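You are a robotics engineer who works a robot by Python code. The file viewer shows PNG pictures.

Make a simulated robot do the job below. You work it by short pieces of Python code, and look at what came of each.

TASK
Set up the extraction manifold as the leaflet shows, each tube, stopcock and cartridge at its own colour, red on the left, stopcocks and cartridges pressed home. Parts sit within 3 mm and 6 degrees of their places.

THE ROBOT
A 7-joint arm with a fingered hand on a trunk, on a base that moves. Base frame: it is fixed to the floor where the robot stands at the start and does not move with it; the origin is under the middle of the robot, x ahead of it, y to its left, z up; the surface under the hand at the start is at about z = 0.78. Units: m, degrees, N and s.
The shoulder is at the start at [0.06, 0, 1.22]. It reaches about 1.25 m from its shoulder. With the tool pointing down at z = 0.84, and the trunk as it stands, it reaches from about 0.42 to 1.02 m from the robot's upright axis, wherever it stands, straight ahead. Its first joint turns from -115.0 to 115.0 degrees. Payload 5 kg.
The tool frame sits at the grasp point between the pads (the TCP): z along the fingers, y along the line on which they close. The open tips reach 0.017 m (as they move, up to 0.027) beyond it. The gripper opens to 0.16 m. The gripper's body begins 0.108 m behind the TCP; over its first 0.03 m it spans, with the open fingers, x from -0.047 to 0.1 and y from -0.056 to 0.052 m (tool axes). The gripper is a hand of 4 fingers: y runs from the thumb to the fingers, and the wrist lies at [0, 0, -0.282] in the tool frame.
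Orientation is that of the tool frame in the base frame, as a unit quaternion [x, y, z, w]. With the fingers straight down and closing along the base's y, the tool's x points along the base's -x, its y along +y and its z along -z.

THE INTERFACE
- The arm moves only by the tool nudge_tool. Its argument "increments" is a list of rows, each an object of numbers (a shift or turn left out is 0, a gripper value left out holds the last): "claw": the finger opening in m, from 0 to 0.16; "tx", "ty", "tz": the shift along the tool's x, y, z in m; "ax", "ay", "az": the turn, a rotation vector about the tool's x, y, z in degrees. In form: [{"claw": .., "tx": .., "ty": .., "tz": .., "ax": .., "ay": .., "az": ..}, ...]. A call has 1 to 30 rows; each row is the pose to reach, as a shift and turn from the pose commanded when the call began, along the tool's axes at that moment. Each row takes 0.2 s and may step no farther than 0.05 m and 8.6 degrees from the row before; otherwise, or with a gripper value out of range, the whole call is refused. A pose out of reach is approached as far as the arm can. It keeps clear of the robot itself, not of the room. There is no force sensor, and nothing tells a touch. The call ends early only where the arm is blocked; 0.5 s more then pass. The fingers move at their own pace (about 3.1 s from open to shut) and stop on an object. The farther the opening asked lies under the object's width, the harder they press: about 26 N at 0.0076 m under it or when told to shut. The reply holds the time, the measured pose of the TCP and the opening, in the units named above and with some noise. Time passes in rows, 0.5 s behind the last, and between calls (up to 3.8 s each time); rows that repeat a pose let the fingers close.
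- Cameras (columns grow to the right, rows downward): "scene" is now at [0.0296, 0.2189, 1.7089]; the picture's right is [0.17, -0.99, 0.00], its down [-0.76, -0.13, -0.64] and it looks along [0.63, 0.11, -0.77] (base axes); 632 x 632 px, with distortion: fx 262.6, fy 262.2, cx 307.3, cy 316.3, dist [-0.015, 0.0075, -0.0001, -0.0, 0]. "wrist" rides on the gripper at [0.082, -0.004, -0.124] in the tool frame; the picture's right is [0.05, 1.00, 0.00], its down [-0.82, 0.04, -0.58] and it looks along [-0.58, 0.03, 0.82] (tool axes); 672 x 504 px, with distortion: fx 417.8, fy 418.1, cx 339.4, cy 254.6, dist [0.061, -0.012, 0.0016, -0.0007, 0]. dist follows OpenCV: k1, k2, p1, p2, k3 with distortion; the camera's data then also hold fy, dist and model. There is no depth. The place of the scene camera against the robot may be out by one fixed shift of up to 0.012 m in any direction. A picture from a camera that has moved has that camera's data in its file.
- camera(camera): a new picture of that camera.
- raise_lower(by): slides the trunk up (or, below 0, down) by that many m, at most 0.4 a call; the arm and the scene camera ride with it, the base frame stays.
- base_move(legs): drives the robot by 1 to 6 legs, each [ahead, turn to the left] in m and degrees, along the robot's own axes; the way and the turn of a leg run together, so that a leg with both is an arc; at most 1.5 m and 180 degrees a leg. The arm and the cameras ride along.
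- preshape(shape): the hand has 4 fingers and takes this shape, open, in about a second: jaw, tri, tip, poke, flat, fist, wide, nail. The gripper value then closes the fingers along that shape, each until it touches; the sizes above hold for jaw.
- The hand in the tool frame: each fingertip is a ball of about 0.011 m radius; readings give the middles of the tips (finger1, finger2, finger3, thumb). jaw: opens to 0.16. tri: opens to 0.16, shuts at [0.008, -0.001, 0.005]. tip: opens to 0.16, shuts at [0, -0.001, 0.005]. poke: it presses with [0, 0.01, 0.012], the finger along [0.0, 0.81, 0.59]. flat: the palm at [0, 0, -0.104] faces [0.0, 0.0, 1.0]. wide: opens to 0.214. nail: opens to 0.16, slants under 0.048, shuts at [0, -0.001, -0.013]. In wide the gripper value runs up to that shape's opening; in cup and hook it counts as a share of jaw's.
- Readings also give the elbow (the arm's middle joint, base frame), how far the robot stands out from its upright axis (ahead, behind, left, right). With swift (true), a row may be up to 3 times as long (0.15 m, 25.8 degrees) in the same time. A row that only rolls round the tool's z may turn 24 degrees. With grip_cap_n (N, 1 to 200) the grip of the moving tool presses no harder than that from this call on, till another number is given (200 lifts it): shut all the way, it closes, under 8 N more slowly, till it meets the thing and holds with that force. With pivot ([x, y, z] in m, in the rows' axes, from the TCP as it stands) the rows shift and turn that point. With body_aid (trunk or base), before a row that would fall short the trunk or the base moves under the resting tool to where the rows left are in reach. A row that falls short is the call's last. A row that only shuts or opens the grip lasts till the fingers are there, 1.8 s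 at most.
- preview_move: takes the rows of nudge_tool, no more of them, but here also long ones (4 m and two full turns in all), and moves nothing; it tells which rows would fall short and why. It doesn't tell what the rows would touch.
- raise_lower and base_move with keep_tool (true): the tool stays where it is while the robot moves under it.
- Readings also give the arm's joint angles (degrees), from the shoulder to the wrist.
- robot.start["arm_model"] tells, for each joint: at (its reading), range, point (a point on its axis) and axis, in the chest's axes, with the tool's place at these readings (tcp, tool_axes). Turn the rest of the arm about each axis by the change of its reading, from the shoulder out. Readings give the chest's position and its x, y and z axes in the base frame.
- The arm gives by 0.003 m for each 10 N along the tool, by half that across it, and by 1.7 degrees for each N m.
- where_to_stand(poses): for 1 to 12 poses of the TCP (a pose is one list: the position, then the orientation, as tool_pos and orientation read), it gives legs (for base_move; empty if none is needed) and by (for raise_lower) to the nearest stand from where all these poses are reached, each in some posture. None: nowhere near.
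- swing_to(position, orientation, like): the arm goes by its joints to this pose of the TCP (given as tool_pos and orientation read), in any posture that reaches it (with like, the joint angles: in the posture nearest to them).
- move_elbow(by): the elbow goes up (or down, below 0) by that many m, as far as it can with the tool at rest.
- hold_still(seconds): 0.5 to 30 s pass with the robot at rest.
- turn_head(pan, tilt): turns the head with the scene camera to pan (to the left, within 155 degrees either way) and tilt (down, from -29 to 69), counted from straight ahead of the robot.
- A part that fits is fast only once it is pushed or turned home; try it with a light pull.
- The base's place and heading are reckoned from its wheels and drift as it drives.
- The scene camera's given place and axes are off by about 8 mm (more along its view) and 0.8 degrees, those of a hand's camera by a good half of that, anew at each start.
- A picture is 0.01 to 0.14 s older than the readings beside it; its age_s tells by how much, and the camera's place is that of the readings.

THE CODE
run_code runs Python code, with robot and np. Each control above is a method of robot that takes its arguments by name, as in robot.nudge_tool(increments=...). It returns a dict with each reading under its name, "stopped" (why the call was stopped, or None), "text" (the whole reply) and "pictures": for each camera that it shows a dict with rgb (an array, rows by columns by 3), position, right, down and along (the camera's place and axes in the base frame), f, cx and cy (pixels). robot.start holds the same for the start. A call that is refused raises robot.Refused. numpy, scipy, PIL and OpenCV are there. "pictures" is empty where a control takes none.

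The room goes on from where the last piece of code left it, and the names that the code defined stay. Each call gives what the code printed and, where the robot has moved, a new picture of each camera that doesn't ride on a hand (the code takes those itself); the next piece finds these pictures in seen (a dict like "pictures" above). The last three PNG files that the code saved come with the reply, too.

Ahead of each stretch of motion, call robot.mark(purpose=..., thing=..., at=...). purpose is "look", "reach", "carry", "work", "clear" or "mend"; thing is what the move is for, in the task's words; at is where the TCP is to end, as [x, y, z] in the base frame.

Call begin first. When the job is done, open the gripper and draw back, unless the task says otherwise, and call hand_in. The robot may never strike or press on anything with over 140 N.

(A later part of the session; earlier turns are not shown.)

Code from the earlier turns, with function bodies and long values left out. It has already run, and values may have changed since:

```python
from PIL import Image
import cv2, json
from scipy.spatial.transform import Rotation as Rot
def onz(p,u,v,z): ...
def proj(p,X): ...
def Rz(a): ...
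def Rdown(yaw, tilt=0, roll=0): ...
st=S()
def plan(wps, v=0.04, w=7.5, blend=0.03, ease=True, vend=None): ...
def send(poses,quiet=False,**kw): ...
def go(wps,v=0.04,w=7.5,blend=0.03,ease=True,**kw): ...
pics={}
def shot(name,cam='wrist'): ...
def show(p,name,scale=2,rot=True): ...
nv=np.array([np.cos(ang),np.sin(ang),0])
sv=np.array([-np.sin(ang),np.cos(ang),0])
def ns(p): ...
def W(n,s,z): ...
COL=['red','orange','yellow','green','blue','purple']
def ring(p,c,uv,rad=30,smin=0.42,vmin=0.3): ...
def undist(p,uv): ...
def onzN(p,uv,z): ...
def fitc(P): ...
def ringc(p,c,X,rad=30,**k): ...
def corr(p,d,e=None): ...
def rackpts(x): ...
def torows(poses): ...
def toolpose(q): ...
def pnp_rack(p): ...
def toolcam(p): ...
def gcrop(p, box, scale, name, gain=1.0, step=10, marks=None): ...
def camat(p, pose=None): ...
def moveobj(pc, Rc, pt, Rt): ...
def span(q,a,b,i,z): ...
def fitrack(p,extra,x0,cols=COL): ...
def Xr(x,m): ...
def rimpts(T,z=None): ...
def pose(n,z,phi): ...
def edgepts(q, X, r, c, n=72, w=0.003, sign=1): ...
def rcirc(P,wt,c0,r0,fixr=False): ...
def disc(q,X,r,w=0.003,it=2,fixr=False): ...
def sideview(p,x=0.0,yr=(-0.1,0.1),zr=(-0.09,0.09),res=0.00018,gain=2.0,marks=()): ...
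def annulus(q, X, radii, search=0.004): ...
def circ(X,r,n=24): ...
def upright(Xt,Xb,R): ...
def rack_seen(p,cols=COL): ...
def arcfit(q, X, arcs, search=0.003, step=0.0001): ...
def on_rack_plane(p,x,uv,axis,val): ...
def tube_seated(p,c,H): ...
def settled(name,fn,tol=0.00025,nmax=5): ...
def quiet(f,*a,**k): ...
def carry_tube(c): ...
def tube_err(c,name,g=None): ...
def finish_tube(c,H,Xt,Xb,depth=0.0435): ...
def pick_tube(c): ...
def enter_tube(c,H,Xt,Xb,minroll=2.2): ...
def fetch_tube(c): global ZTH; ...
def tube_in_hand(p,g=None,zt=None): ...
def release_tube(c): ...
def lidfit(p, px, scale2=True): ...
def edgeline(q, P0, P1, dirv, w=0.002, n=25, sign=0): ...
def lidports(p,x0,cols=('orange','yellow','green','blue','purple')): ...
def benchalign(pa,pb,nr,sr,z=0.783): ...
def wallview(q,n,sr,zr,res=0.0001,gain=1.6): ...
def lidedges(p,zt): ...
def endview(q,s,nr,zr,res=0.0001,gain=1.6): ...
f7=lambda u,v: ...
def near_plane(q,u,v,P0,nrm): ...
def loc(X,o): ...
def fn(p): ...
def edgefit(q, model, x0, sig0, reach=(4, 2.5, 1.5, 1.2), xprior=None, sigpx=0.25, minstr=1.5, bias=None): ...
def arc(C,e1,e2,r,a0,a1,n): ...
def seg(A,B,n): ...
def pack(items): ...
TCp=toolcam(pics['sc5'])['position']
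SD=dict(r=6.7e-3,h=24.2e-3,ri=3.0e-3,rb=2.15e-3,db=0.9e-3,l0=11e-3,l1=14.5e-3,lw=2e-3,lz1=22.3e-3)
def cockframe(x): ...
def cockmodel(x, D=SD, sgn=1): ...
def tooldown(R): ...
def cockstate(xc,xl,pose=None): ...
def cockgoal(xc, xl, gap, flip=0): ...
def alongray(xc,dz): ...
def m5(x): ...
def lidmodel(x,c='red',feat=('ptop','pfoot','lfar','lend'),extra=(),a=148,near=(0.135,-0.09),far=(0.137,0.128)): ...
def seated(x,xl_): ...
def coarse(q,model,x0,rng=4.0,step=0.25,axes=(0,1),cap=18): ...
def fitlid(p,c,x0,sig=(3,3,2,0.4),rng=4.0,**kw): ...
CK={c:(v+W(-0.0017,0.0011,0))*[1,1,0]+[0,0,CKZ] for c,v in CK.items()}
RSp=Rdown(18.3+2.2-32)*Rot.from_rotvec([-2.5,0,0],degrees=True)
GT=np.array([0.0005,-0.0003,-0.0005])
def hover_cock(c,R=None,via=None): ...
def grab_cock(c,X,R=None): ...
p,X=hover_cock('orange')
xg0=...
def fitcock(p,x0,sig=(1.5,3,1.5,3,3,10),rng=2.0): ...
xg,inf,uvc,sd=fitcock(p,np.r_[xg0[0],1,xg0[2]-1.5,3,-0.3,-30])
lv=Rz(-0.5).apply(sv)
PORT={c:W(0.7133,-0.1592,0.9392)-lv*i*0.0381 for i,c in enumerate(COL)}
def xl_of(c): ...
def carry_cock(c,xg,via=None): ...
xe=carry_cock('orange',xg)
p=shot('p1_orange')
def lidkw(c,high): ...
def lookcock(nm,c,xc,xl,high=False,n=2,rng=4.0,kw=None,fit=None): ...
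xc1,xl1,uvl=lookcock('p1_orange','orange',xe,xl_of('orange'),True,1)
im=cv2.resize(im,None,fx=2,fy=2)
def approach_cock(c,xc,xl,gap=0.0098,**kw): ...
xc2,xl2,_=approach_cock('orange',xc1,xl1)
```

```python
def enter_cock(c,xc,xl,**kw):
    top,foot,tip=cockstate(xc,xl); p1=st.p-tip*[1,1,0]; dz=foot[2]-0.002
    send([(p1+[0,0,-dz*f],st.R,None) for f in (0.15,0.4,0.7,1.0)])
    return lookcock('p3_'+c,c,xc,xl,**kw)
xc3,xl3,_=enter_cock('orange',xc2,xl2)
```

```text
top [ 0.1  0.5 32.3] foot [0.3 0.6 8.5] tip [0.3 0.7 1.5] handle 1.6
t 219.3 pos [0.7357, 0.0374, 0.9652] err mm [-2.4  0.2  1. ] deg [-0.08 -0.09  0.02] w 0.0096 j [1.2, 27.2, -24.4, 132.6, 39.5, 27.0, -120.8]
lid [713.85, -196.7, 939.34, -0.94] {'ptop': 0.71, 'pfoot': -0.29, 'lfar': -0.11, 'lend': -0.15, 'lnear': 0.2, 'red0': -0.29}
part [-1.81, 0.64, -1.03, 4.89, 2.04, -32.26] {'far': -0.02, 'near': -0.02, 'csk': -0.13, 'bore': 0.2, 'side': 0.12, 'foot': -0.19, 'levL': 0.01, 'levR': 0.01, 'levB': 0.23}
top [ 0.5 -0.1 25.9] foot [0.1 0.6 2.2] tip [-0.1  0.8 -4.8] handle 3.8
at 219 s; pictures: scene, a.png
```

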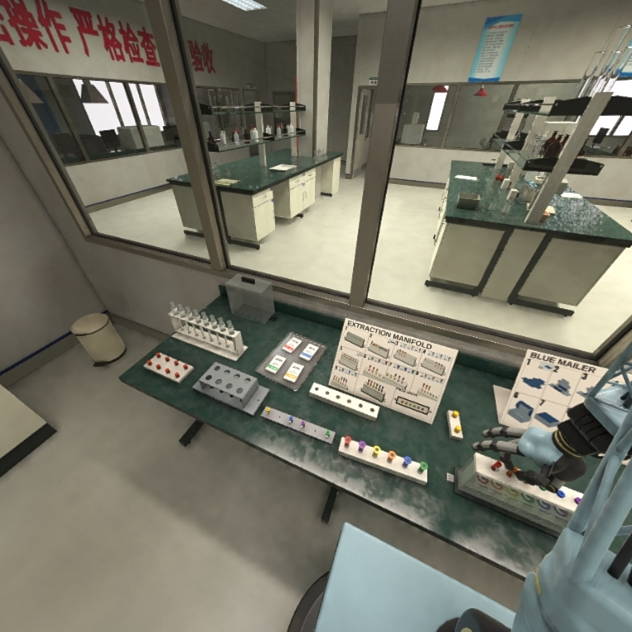

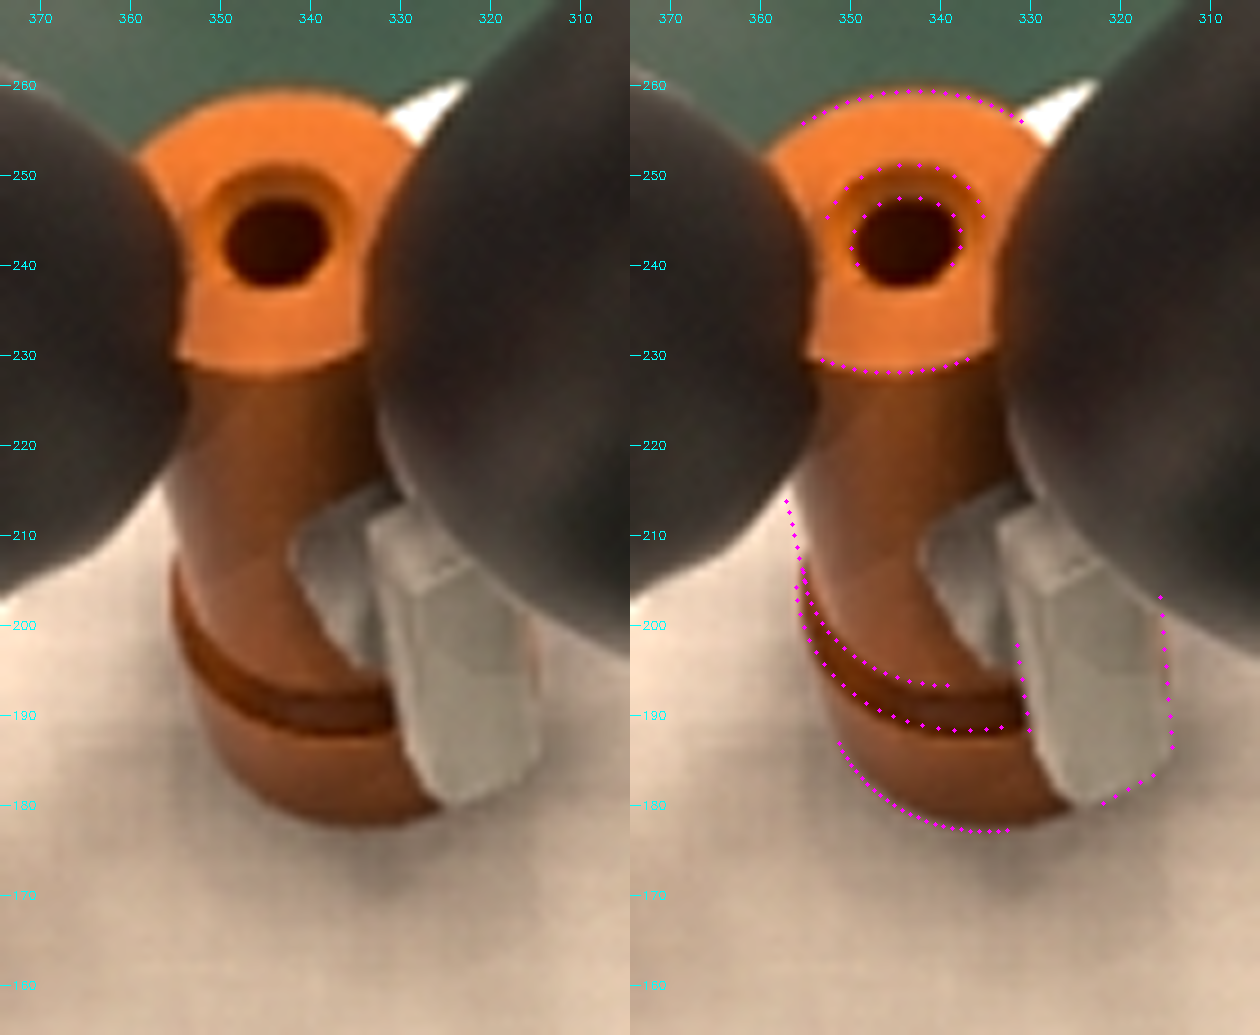

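```python
def press_pull(c,what,gap,shift,over=0.0055,pull=0.0017,box=(310,170,370,272)):
    robot.mark(purpose='work',thing=c+' '+what+' (press home)',at=list(st.p-[0,0,gap+over]))
    p2=st.p+shift; d=gap+over
    send([(p2+[0,0,-d*f],st.R,None) for f in (0.22,0.5,0.78,1.0,1.0)]); shot('p4_'+c+what); shot('p4_'+c+what)
    robot.mark(purpose='work',thing=c+' '+what+' (light pull)',at=list(st.p+[0,0,over+pull]))
    p3=st.p.copy(); send([(p3+[0,0,(over+pull)*f],st.R,None) for f in (0.4,0.75,1.0)]); shot('p5_'+c+what); shot('p5_'+c+what)
    Image.fromarray(np.hstack([gcrop(pics[k],box,7,None,1.5) for k in [last3,'p4_'+c+what,'p5_'+c+what]])).save('a.png')
    Image.fromarray(np.vstack([gcrop(pics[k],(130,40,500,230),3,None,1.3,step=20) for k in ['p4_'+c+what,'p5_'+c+what]])).save('b.png')
last3='p3_orange'
press_pull('orange','stopcock',0.0022,W(-0.0004,0.0004,0))
for k in ['p3_orange','p4_orangestopcock','p5_orangestopcock']:
    xl_,inf,_,_=fitlid(pics[k],'orange',xl3-[0,0,4.5*(k[1]=='4'),0],sig=(3,3,4,0.4),**{**lidkw('orange',False),'feat':['pfoot','lend','lfar']})
    tp,tR=pics[k]['cmd']; print(k,'port in hand',np.round(tR.inv().apply(W(*(xl_[:3]*1e-3))-tp)*1e3,2),'cmd z',round(tp[2],4),'read z',pics[k]['tool_pos'][2])
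```

```text
t 220.4 pos [0.7354, 0.0365, 0.9616] err mm [-2.2 -1.   5.1] deg [ 0.02 -0.22  0.02] w 0.0097 j [1.8, 27.5, -23.8, 132.6, 40.0, 26.5, -121.3]
t 221.3 pos [0.7356, 0.0365, 0.9625] err mm [-2.  -1.  -1.2] deg [ 0.03 -0.11  0.14] w 0.0097 j [1.4, 27.1, -24.1, 132.7, 39.5, 26.8, -120.7]
p3_orange port in hand [-1.2  -2.22 24.59] cmd z 0.9642 read z 0.9652
p4_orangestopcock port in hand [-1.94 -1.74 21.77] cmd z 0.9565 read z 0.9616
p5_orangestopcock port in hand [-2.33 -1.97 23.33] cmd z 0.9637 read z 0.9625
at 221 s; pictures: scene, a.png, b.png
```

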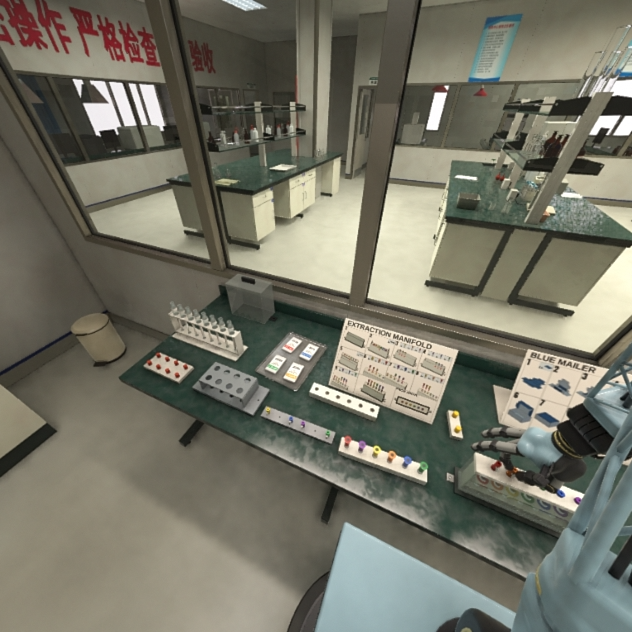

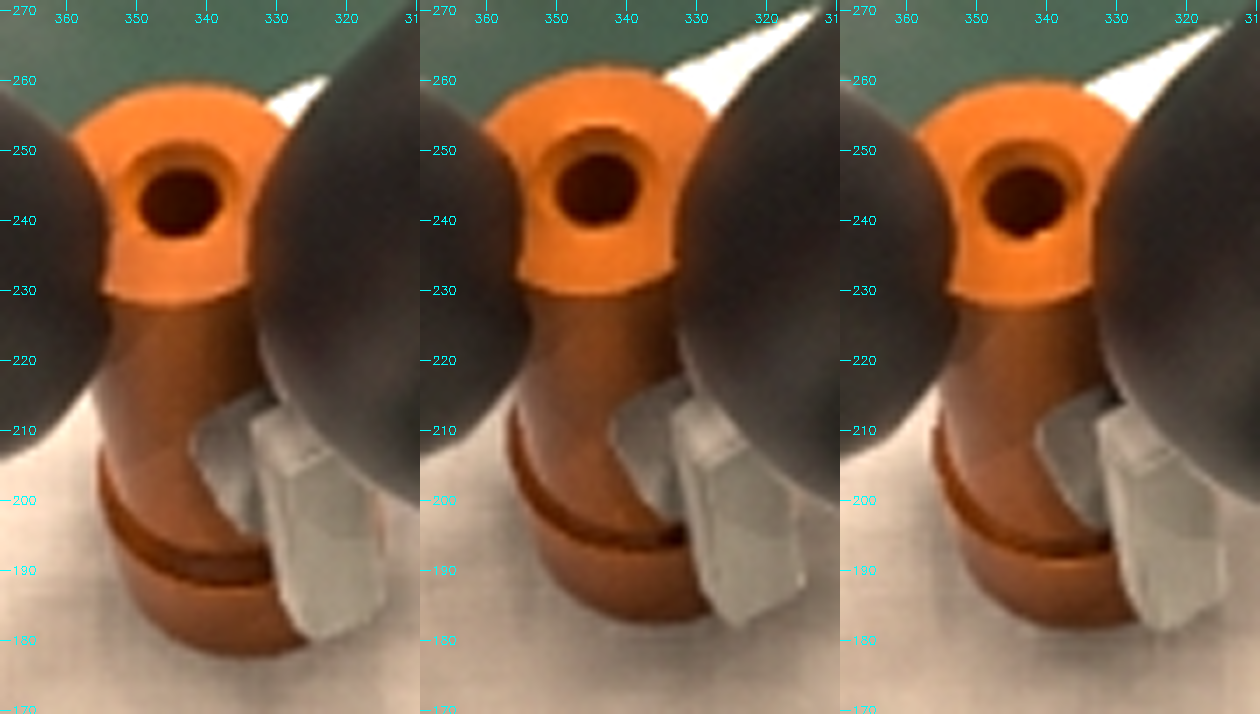

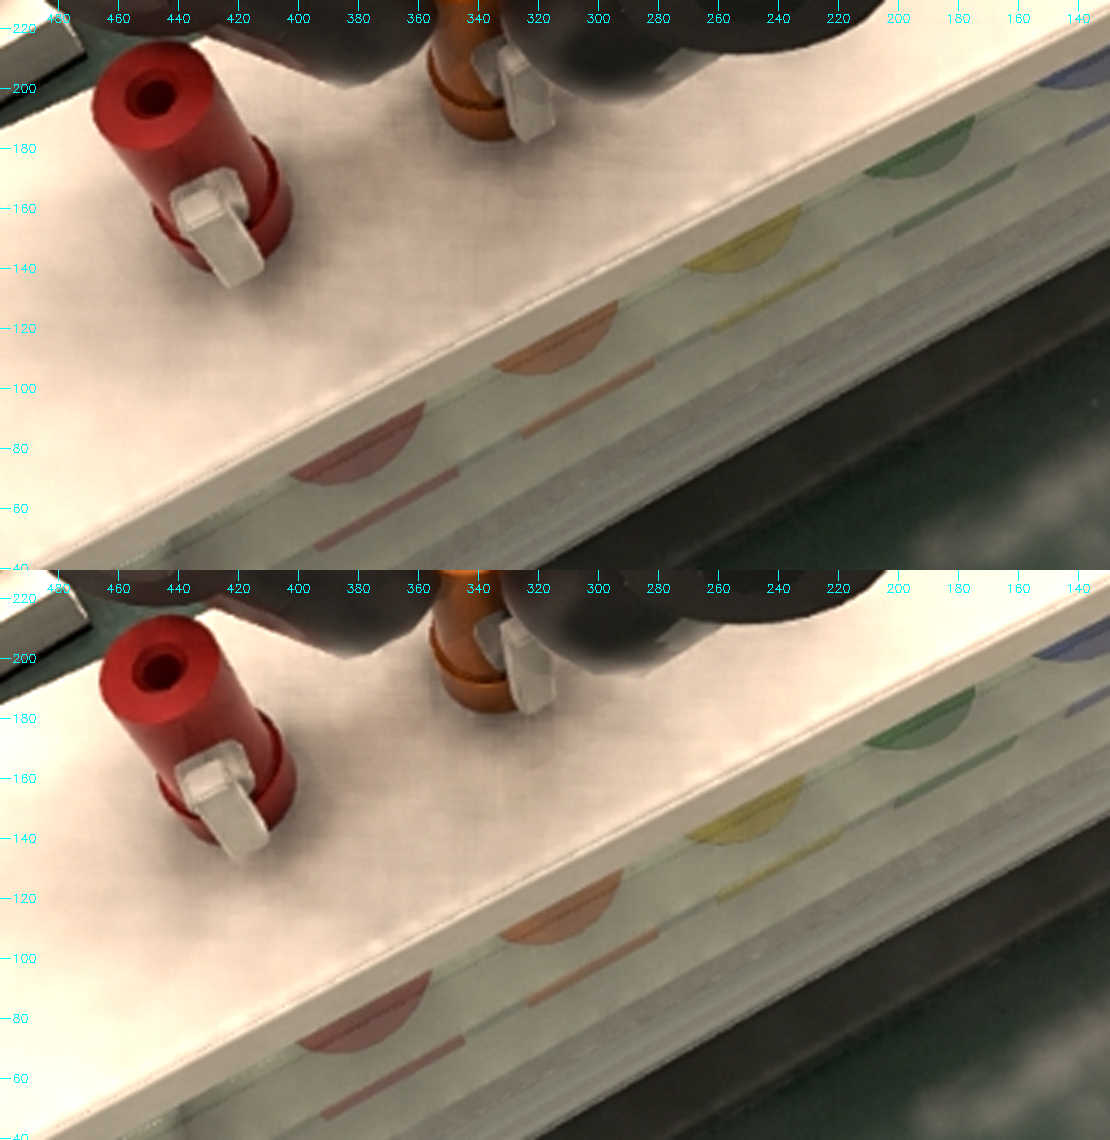

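```python
p3=st.p.copy()+W(-0.0005,0.0002,0)
send([(p3+[0,0,z*1e-3],st.R,None) for z in (1.2,2.0)]); shot('p6_orange'); shot('p6_orange')
def inhand(k,c,xl0,kw=None):
    kw=kw or lidkw(c,False); kw={**kw,'feat':[f for f in kw['feat'] if f!='ptop']}
    xl_,inf,_,_=fitlid(pics[k],c,xl0,sig=(3,3,4,0.4),**kw)
    tp,tR=pics[k]['cmd']; print(k,'lid',np.round(xl_,1).tolist(),'port in hand',np.round(tR.inv().apply(W(*(xl_[:3]*1e-3))-tp)*1e3,2),'cmd z',round(tp[2],4),'read z',pics[k]['tool_pos'][2]); return xl_
inhand('p6_orange','orange',xl3+[0,0,2,0])
Image.fromarray(np.hstack([gcrop(pics[k],(310,170,370,272),7,None,1.5) for k in ['p4_orangestopcock','p5_orangestopcock','p6_orange']])).save('a.png')
Image.fromarray(np.vstack([gcrop(pics[k],(280,20,500,130),5,None,1.5,step=20) for k in ['p5_orangestopcock','p6_orange']])).save('b.png')
```

```text
t 221.9 pos [0.7345, 0.0387, 0.9645] err mm [-2.6  1.2 -1.2] deg [ 0.03 -0.11  0.14] w 0.0097 j [1.3, 27.0, -24.3, 132.7, 39.3, 26.9, -120.5]
p6_orange lid [713.8, -196.4, 942.7, -0.8] port in hand [-2.11 -1.82 22.92] cmd z 0.9657 read z 0.9645
at 222 s; pictures: scene, a.png, b.png
```

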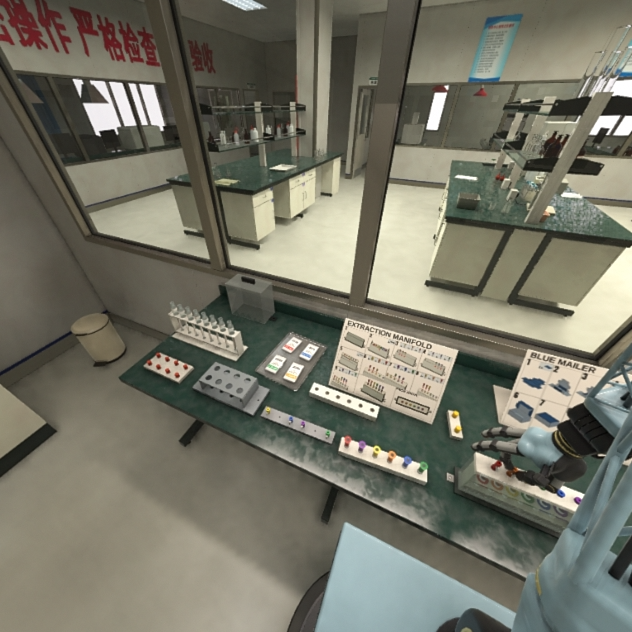

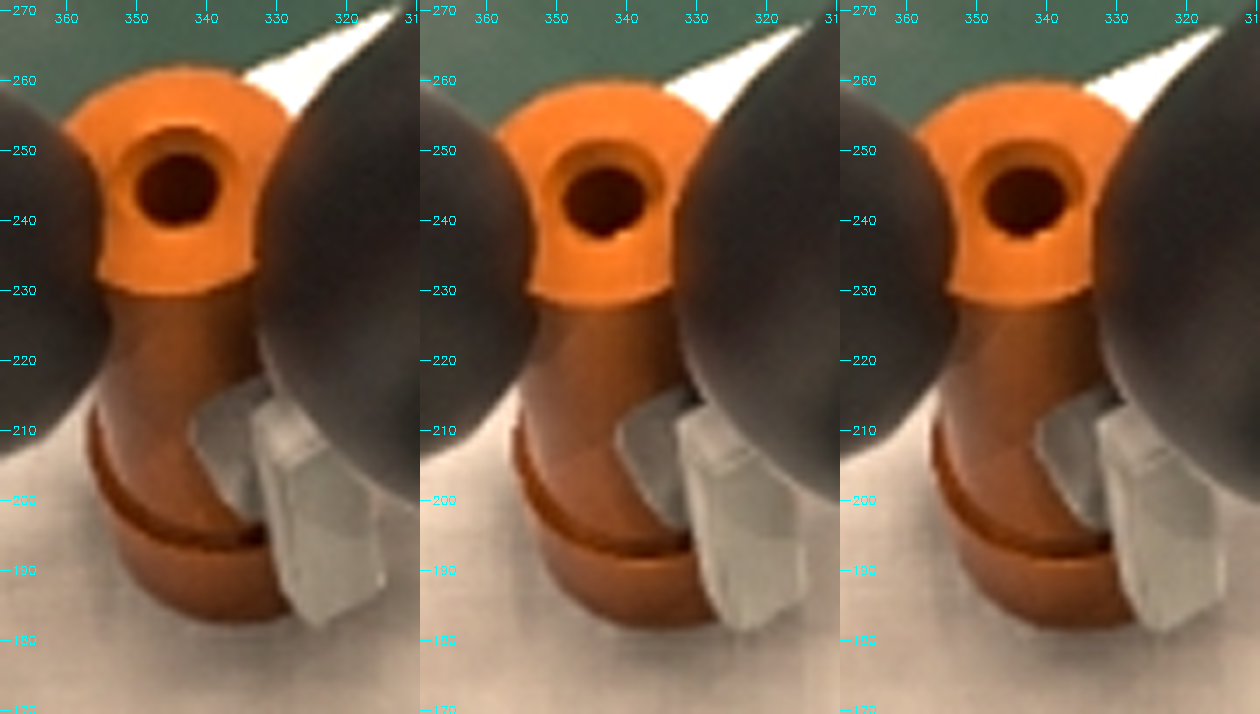

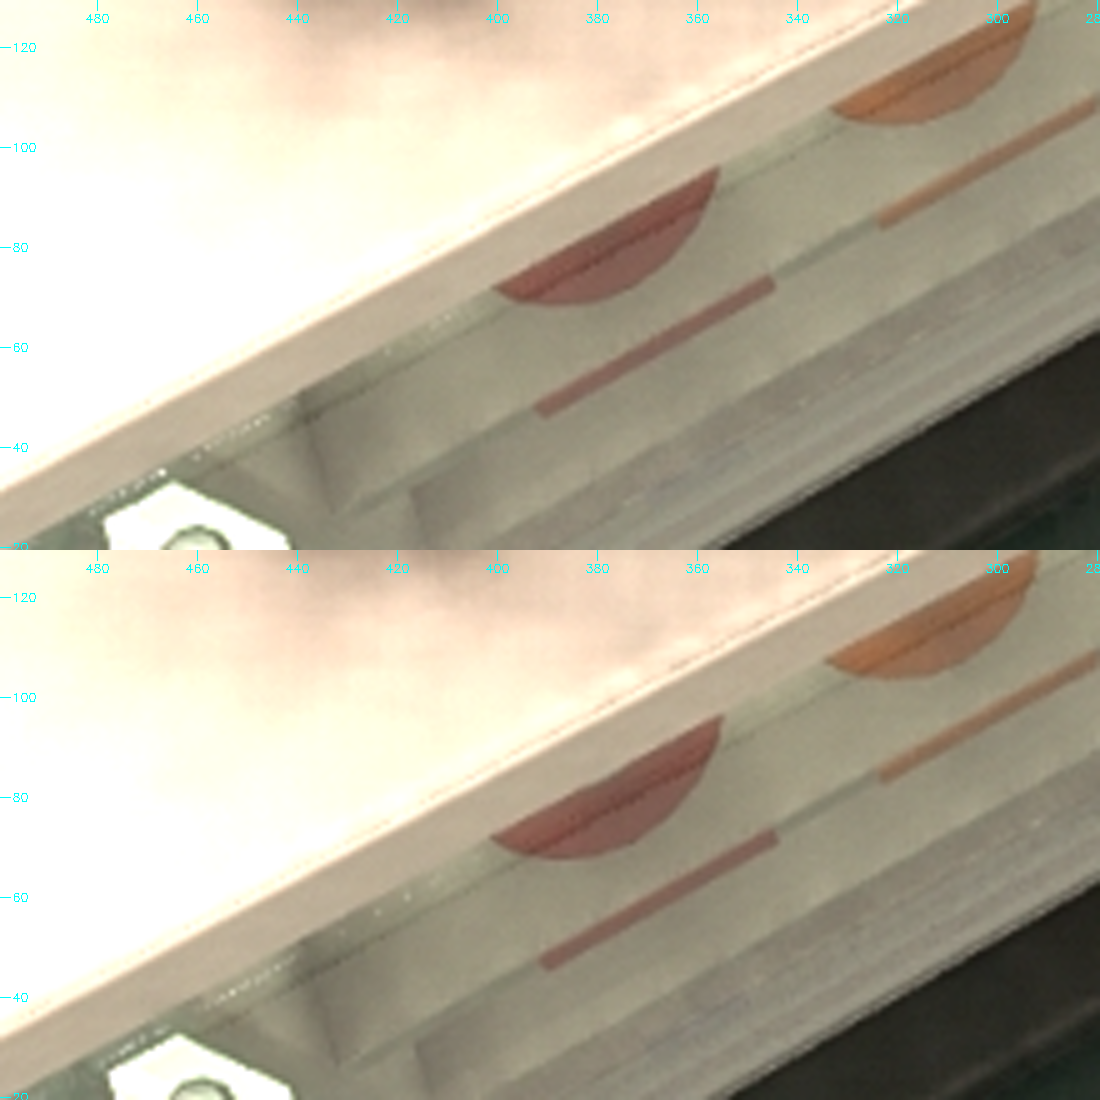

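```python
def release_part(c,what,down,shift=np.zeros(3),op=0.021,up=0.028):
    robot.mark(purpose='clear',thing=c+' '+what,at=list(st.p+[0,0,up-down]))
    p3=st.p.copy()+[0,0,-down]+shift
    send([(p3+[0,0,0.0012],st.R,None),(p3,st.R,None),(p3,st.R,0.013),(p3+[0,0,0.0008],st.R,op-0.003),(p3+[0,0,0.004],st.R,op),(p3+[0,0,0.015],st.R,op),(p3+[0,0,up],st.R,0.022)])
    shot('p7_'+c+what); return shot('p7_'+c+what)
def check_cocks(p,c,cols,xl0=None,kw=None,a=150):
    kw=kw or lidkw(c,False); kw={**kw,'feat':[f for f in kw['feat'] if f!='ptop']}
    xl_,inf,_,_=fitlid(p,c,xl_of(c)+[0.7,-1,1.5,-0.2] if xl0 is None else xl0,sig=(3,3,3,0.4),**kw); print('lid',np.round(xl_,2).tolist(),inf); q=camat(p); M=[]
    for k in cols:
        C=W(*(xl_[:3]*1e-3))-Rz(xl_[3]).apply(sv)*(COL.index(k)-COL.index(c))*0.0381
        T,sc,s_=annulus(q,C+[0,0,0.0236],[0.00673,0.00308],0.002)
        hn=Rz(xl_[3]).apply(nv); hs=Rz(xl_[3]).apply(sv)
        print(k,'top off (if home) mm',np.round(ns(T-C-[0,0,0.0236])[:2]*1e3,2),'size',round(sc,3))
        for h in (-6,0,6):
            e1=Rz(h).apply(-hn); e2=Rz(h).apply(hs); L=T-[0,0,0.0046]
            if h==0: M+=[L+e1*a_+e2*b_ for a_ in (0.0107,0.0147) for b_ in (-0.0024,0.0024)]
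            else: M+=[L+e1*0.0127]
    uv=proj(q,M); lo=np.maximum(uv.min(0)-[30,30],0).astype(int); hi=np.minimum(uv.max(0)+[30,50],[672,504]).astype(int)
    gcrop(p,(lo[0],lo[1],hi[0],hi[1]),min(8,1300//(hi[0]-lo[0])),'b.png',1.0,marks=uv); return xl_
p=release_part('orange','stopcock',0.0042,W(-0.0008,0,0))
xl_=check_cocks(p,'orange',['red','orange']); show(p,'a.png')
```

```text
t 224.4 pos [0.7354, 0.0377, 0.9904] err mm [-0.9  0.4  0.9] deg [ 0.03 -0.11  0.14] w 0.0228 j [-2.2, 24.4, -28.3, 132.4, 36.5, 29.9, -117.8]
lid [711.53, -197.43, 937.94, -0.32] {'pfoot': -0.0, 'lfar': -0.04, 'lend': -0.11, 'lnear': 0.12, 'red0': -0.15}
red top off (if home) mm [0.2 0.1] size 0.997
orange top off (if home) mm [ 0.2 -0. ] size 0.993
at 224 s; pictures: scene, b.png, a.png
```

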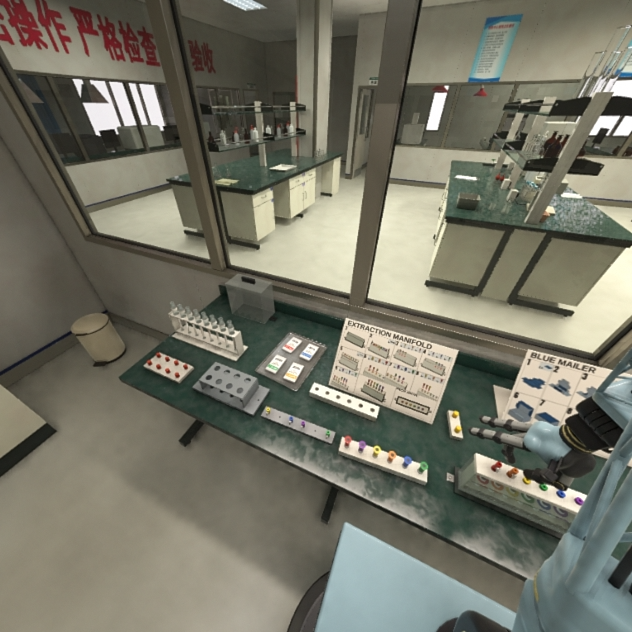

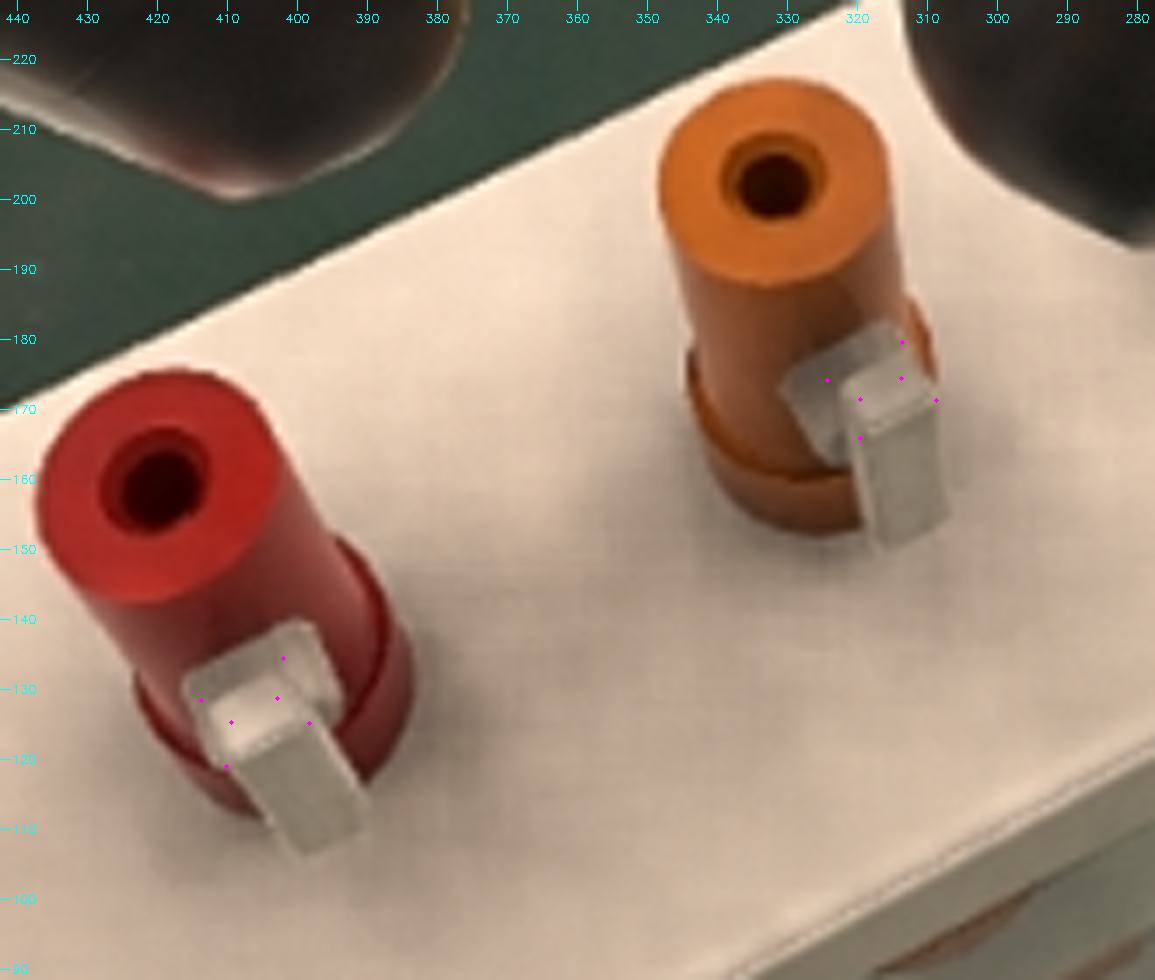

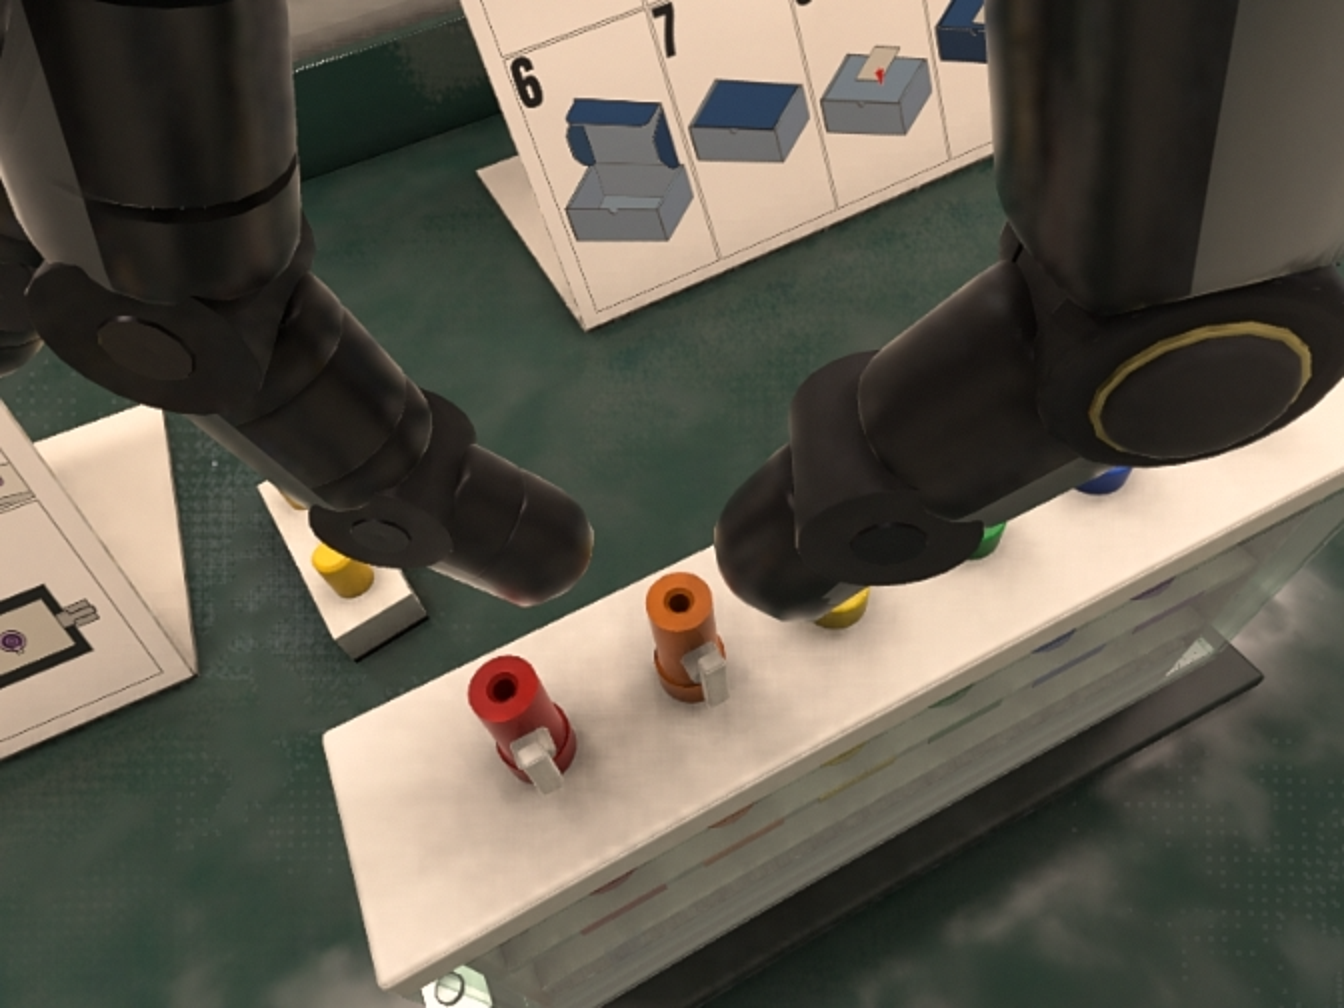

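```python
RL25=Rot.from_rotvec([-2.5,0,0],degrees=True)
Rh_=lambda hd:Rdown(18.3+hd)*RL25
RY=Rh_(2.2-35-180)
tgt=CK['yellow']-RY.apply(GT)
viaY=[(W(0.705,-0.12,1.0),Rh_(-50),0.022),(W(0.695,0.18,0.975),Rh_(-122),0.022),(tgt+W(0.004,-0.07,0.095),Rh_(-194),0.022),(tgt+W(0,-0.005,0.05),RY,0.022)]
pl=plan(viaY+[(tgt+[0,0,0.024],RY,0.022,0.02)],0.046,8.0,0.03); print(len(pl))
r=robot.preview_move(increments=torows(pl[:30])); print(r['text'])
print(ns(tgt))
```

```text
26
every row is in reach
fingertips at the last pose, as now bent (base frame): [[0.46, 0.616, 0.865], [0.456, 0.722, 0.841], [0.402, 0.633, 0.864], [0.467, 0.765, 0.841]]
[0.6722 0.5601 0.8221]
at 224 s; pictures: scene
```

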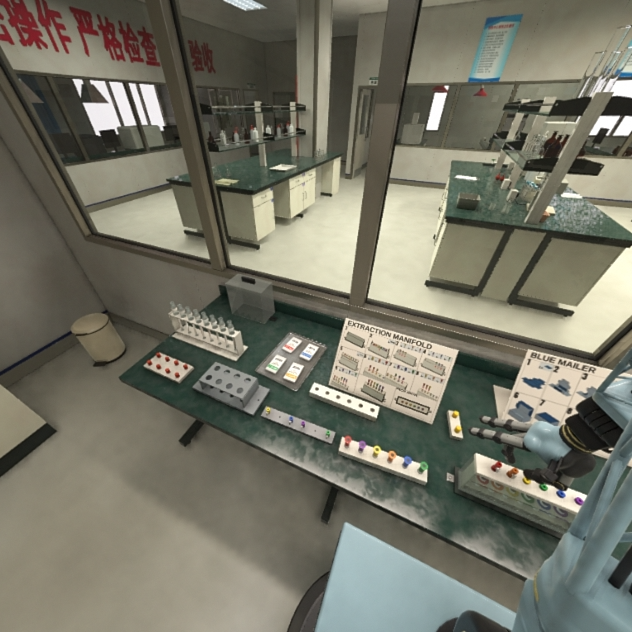

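```python
robot.mark(purpose='reach',thing='yellow stopcock',at=list(tgt))
send(pl)
out={}
def fn(p): out['a']=annulus(camat(p),CK['yellow'],[0.0067,0.003],0.006); print(' ',ns(out['a'][0]),round(out['a'][1],3),round(out['a'][2],2)); return out['a'][0]
p,X=settled('h_yellow',fn,0.0003); show(p,'a.png'); q=camat(p)
for c in ['blue','purple']:
    a_=annulus(q,CK[c],[0.0067,0.003],0.006); print(c,ns(a_[0]),ns(CK[c]),a_[1:])
```

```text
t 230.0 pos [0.4628, 0.7419, 0.8451] err mm [ 0.5 -0.9 -1. ] deg [-0.23  0.29  0.02] w 0.0231 j [-92.1, 72.4, -57.8, 90.2, 67.6, 61.5, 135.7]
  [0.6753 0.5578 0.8226] 1.022 1.51
  [0.6753 0.5578 0.8226] 1.021 1.5
blue [0.6788 0.4618 0.8226] [0.6758 0.4646 0.8226] (np.float64(1.0050925956810084), np.float64(1.4776128560600092))
purple [0.6729 0.4248 0.8226] [0.6773 0.4168 0.8226] (np.float64(1.0603326340521435), np.float64(0.09568484147567152))
at 230 s; pictures: scene, a.png
```

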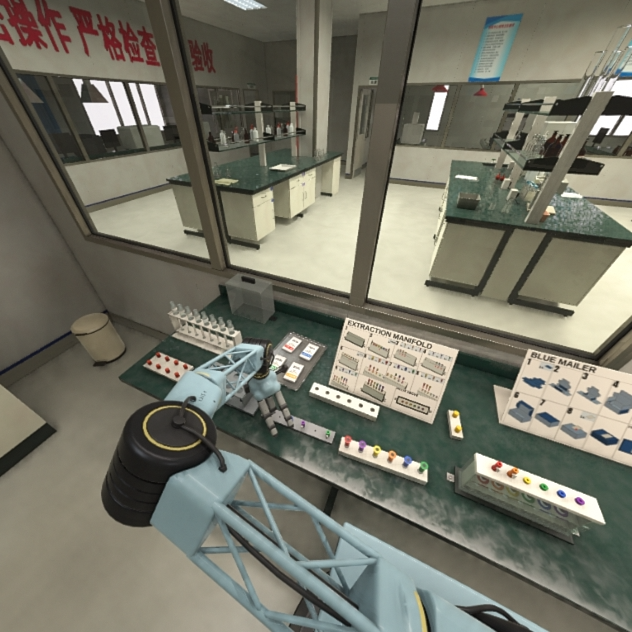

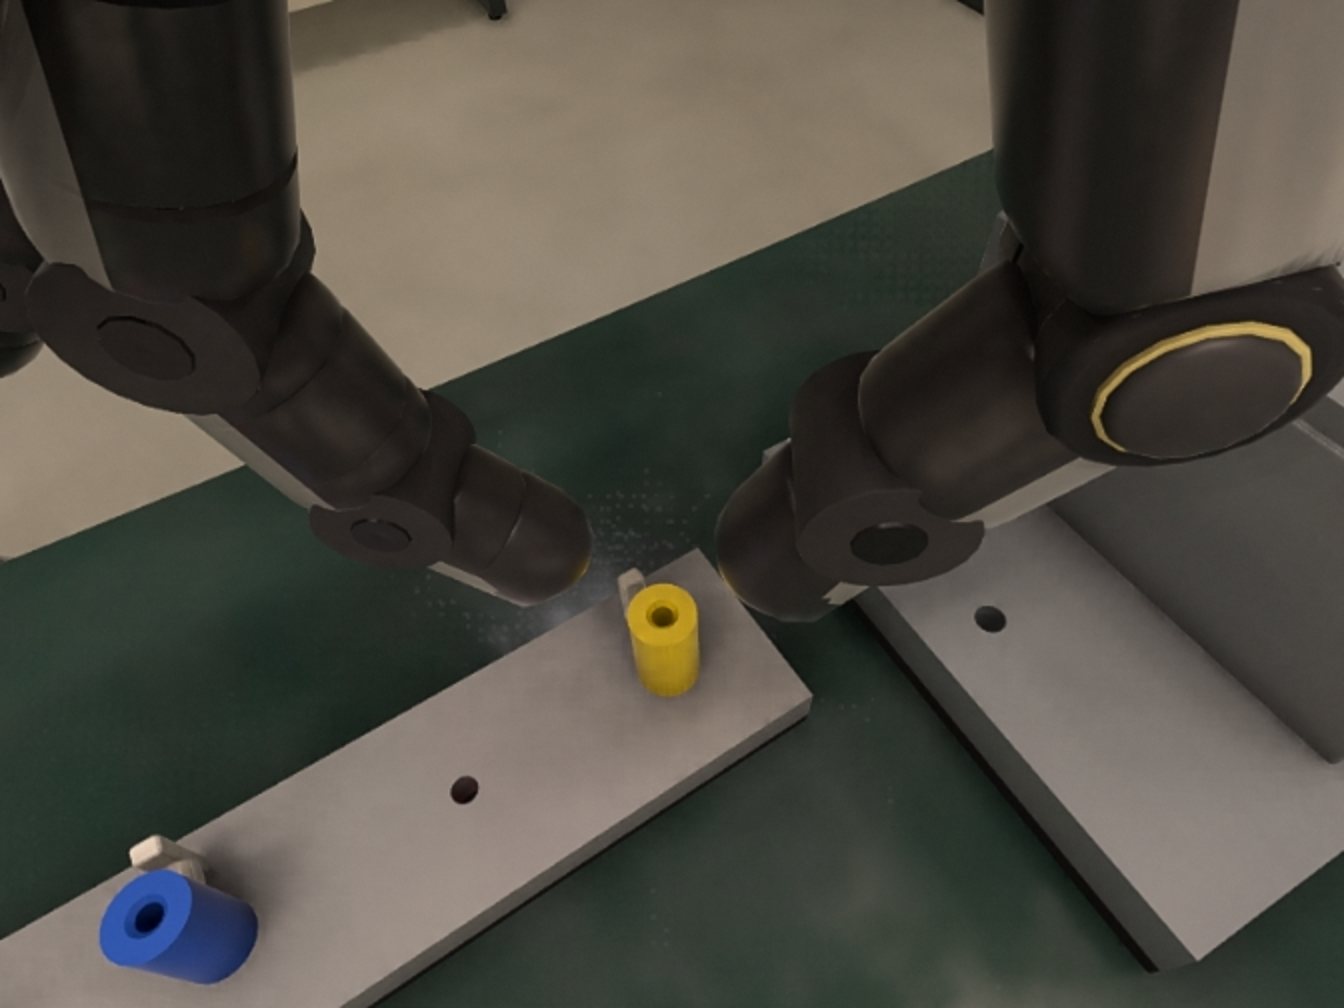

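```python
X=onz(q,*proj(q,X)[0],0.8235)
GT=np.array([0.0,-0.0003,0.0003])
p=grab_cock('yellow',X,RY)
Image.fromarray(np.hstack([gcrop(pics[k],(300,175,390,295),7,None,1.5) for k in ['g0_yellow','g1_yellow']])).save('a.png')
```

```text
t 231.3 pos [0.466, 0.7411, 0.8221] err mm [-0.4 -0.2 -1.7] deg [-0.23  0.29  0.02] w 0.0231 j [-91.1, 73.6, -56.3, 89.8, 68.5, 59.9, 135.1]
before (array([ 0.00079009, -0.00104685,  0.0003    ]), np.float64(1.0186395847396488), np.float64(1.5547208621297743))
t 232.8 pos [0.466, 0.7413, 0.8221] err mm [-0.4 -0.  -1.7] deg [-0.01  0.26 -0.1 ] w 0.011 j [-91.1, 73.6, -56.3, 89.9, 68.5, 59.9, 135.0]
[[0.0296, 0.1132, -0.005], [-0.0002, 0.0144, 0.0059], [-0.0299, 0.1113, -0.0031], [0.0004, -0.0174, 0.0033]]
at 233 s; pictures: scene, a.png
```

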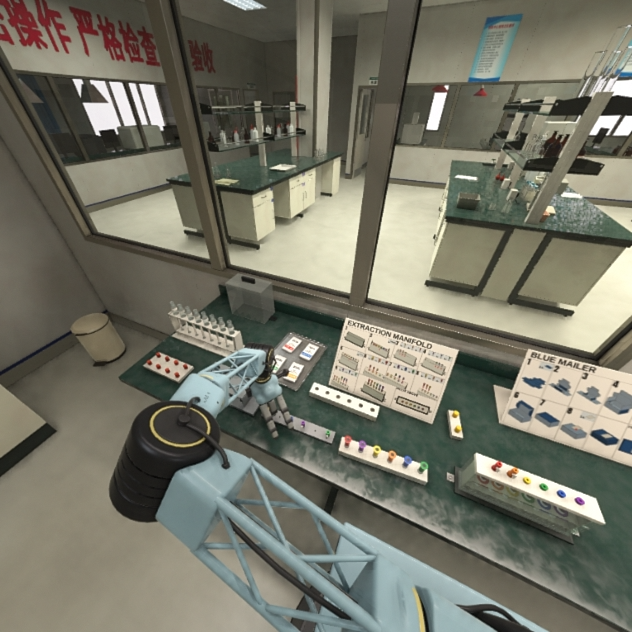

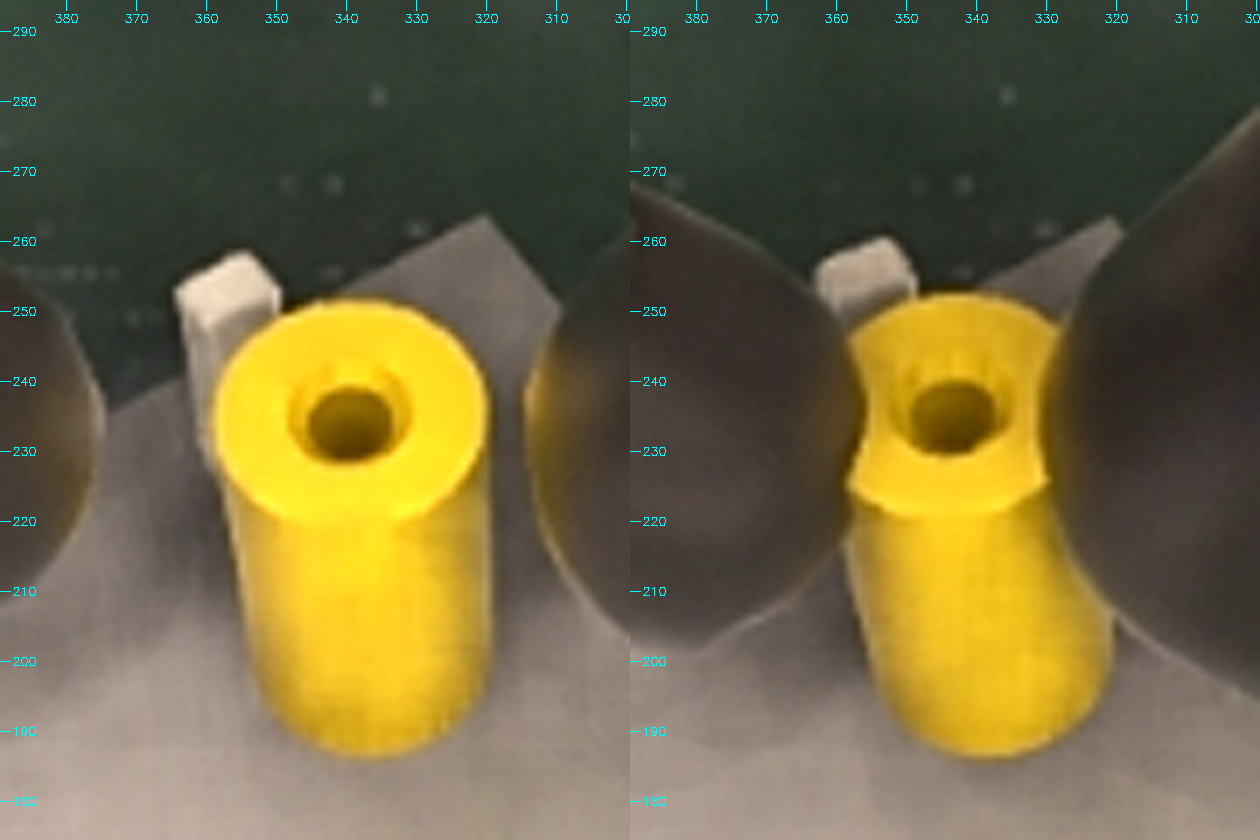

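```python
def cockmodelB(x,D=SD):
    # handle on the side away from the camera
    C,ex,ey,ez,Rh=cockframe(x); hx,hy=Rh.apply([1,0,0.]),Rh.apply([0,1,0.]); B=C+ez*D['h']
    c=TCp-C; al=np.degrees(np.arctan2(c@ey,c@ex)); da=np.degrees(np.arccos(D['r']/np.hypot(c@ex,c@ey))); u=lambda a:np.cos(np.radians(a))*ex+np.sin(np.radians(a))*ey
    L=C+ez*0.0048
    return pack([('far',arc(C,ex,ey,D['r'],160,215,16)),('near',arc(C,ex,ey,D['r'],-35,35,12)),('bore',arc(C+ez*D['db'],ex,ey,D['rb'],60,300,12)),
        ('side',seg(C+u(al+da)*D['r']+ez*0.015,C+u(al+da)*D['r']+ez*0.0235,8)),('foot',arc(B,ex,ey,D['r'],-70,80,30)),
        ('levE',seg(L+hx*0.0145-hy*0.0015,L+hx*0.0145+hy*0.0015,6)),('levS',seg(L+hx*0.0115+hy*0.0023,L+hx*0.0138+hy*0.0023,6))])
def fitcockB(p,x0,sig=(1.5,3,1.5,3,3,10),rng=2.0):
    TC=toolcam(p); y=coarse(TC,cockmodelB,x0,rng,0.2); y=coarse(TC,cockmodelB,y,4,0.5,axes=(3,5))
    return edgefit(TC,cockmodelB,y,sig,reach=(2,1.5,1.2),xprior=np.r_[x0[0],y[1],x0[2:5],y[5]])
a0=fitcockB(pics['g0_yellow'],np.array([1.2,-1,-0.5,2.5,0,145.])); print(np.round(a0[0],2).tolist(),a0[1])
a1=fitcockB(pics['g1_yellow'],np.array([1.2,0,-0.8,4,0,153.])); print(np.round(a1[0],2).tolist(),a1[1])
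Image.fromarray(np.hstack([gcrop(pics[k],(300,175,390,295),7,None,1.5,marks=a[2]) for k,a in [('g0_yellow',a0),('g1_yellow',a1)]])).save('a.png')
```

```text
[1.45, -1.07, -0.71, 2.86, 0.04, 145.66] {'far': 0.06, 'near': 0.1, 'bore': 0.2, 'side': -0.07, 'foot': 0.01, 'levE': -0.27, 'levS': -0.0}
[1.48, 0.32, -1.45, 4.95, 1.24, 153.71] {'far': 0.06, 'near': 0.13, 'bore': 0.25, 'side': 0.07, 'foot': 0.01, 'levE': -0.51, 'levS': 0.05}
at 233 s; pictures: a.png
```

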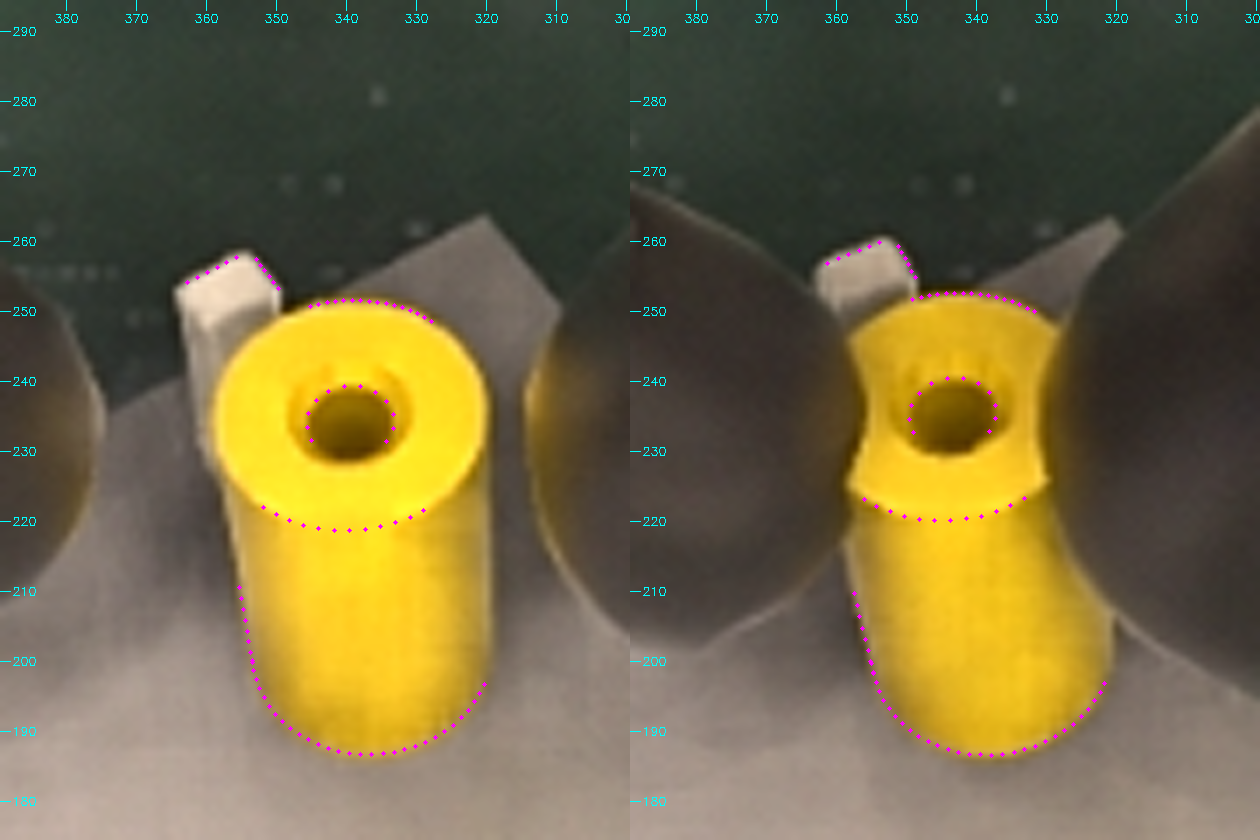

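```python
robot.mark(purpose='mend',thing='yellow stopcock (new grip clear of its handle)',at=list(st.p))
top=st.p+st.R.apply(a0[0][:3]*1e-3); RY2=Rz(-7.5)*RY; GTy=np.array([-0.0011,0.0003,-0.0002])
t2=top-RY2.apply(GTy)
send([(st.p,RY,0.0185),((st.p+t2)/2,Rz(-3.5)*RY,0.020),(t2,RY2,0.020)])
p=shot('g2_yellow'); p=shot('g2_yellow'); a2=fitcockB(p,np.array([-1,0.3,-0.3,2.5,0,146.])); print(np.round(a2[0],2).tolist(),a2[1])
gcrop(p,(300,175,390,295),7,'a.png',1.5,marks=a2[2])
```

```text
t 234.7 pos [0.4696, 0.7426, 0.8242] err mm [ 0.4  0.7 -0.1] deg [-0.25  0.26  0.1 ] w 0.0208 j [-91.3, 74.5, -57.5, 89.6, 69.8, 61.1, 141.7]
[-0.11, 1.1, 1.5, 2.79, -0.01, 144.37] {'far': 0.06, 'near': 0.11, 'bore': 0.13, 'side': -0.0, 'foot': -0.01, 'levE': -0.39, 'levS': -0.02}
at 235 s; pictures: scene, a.png
```

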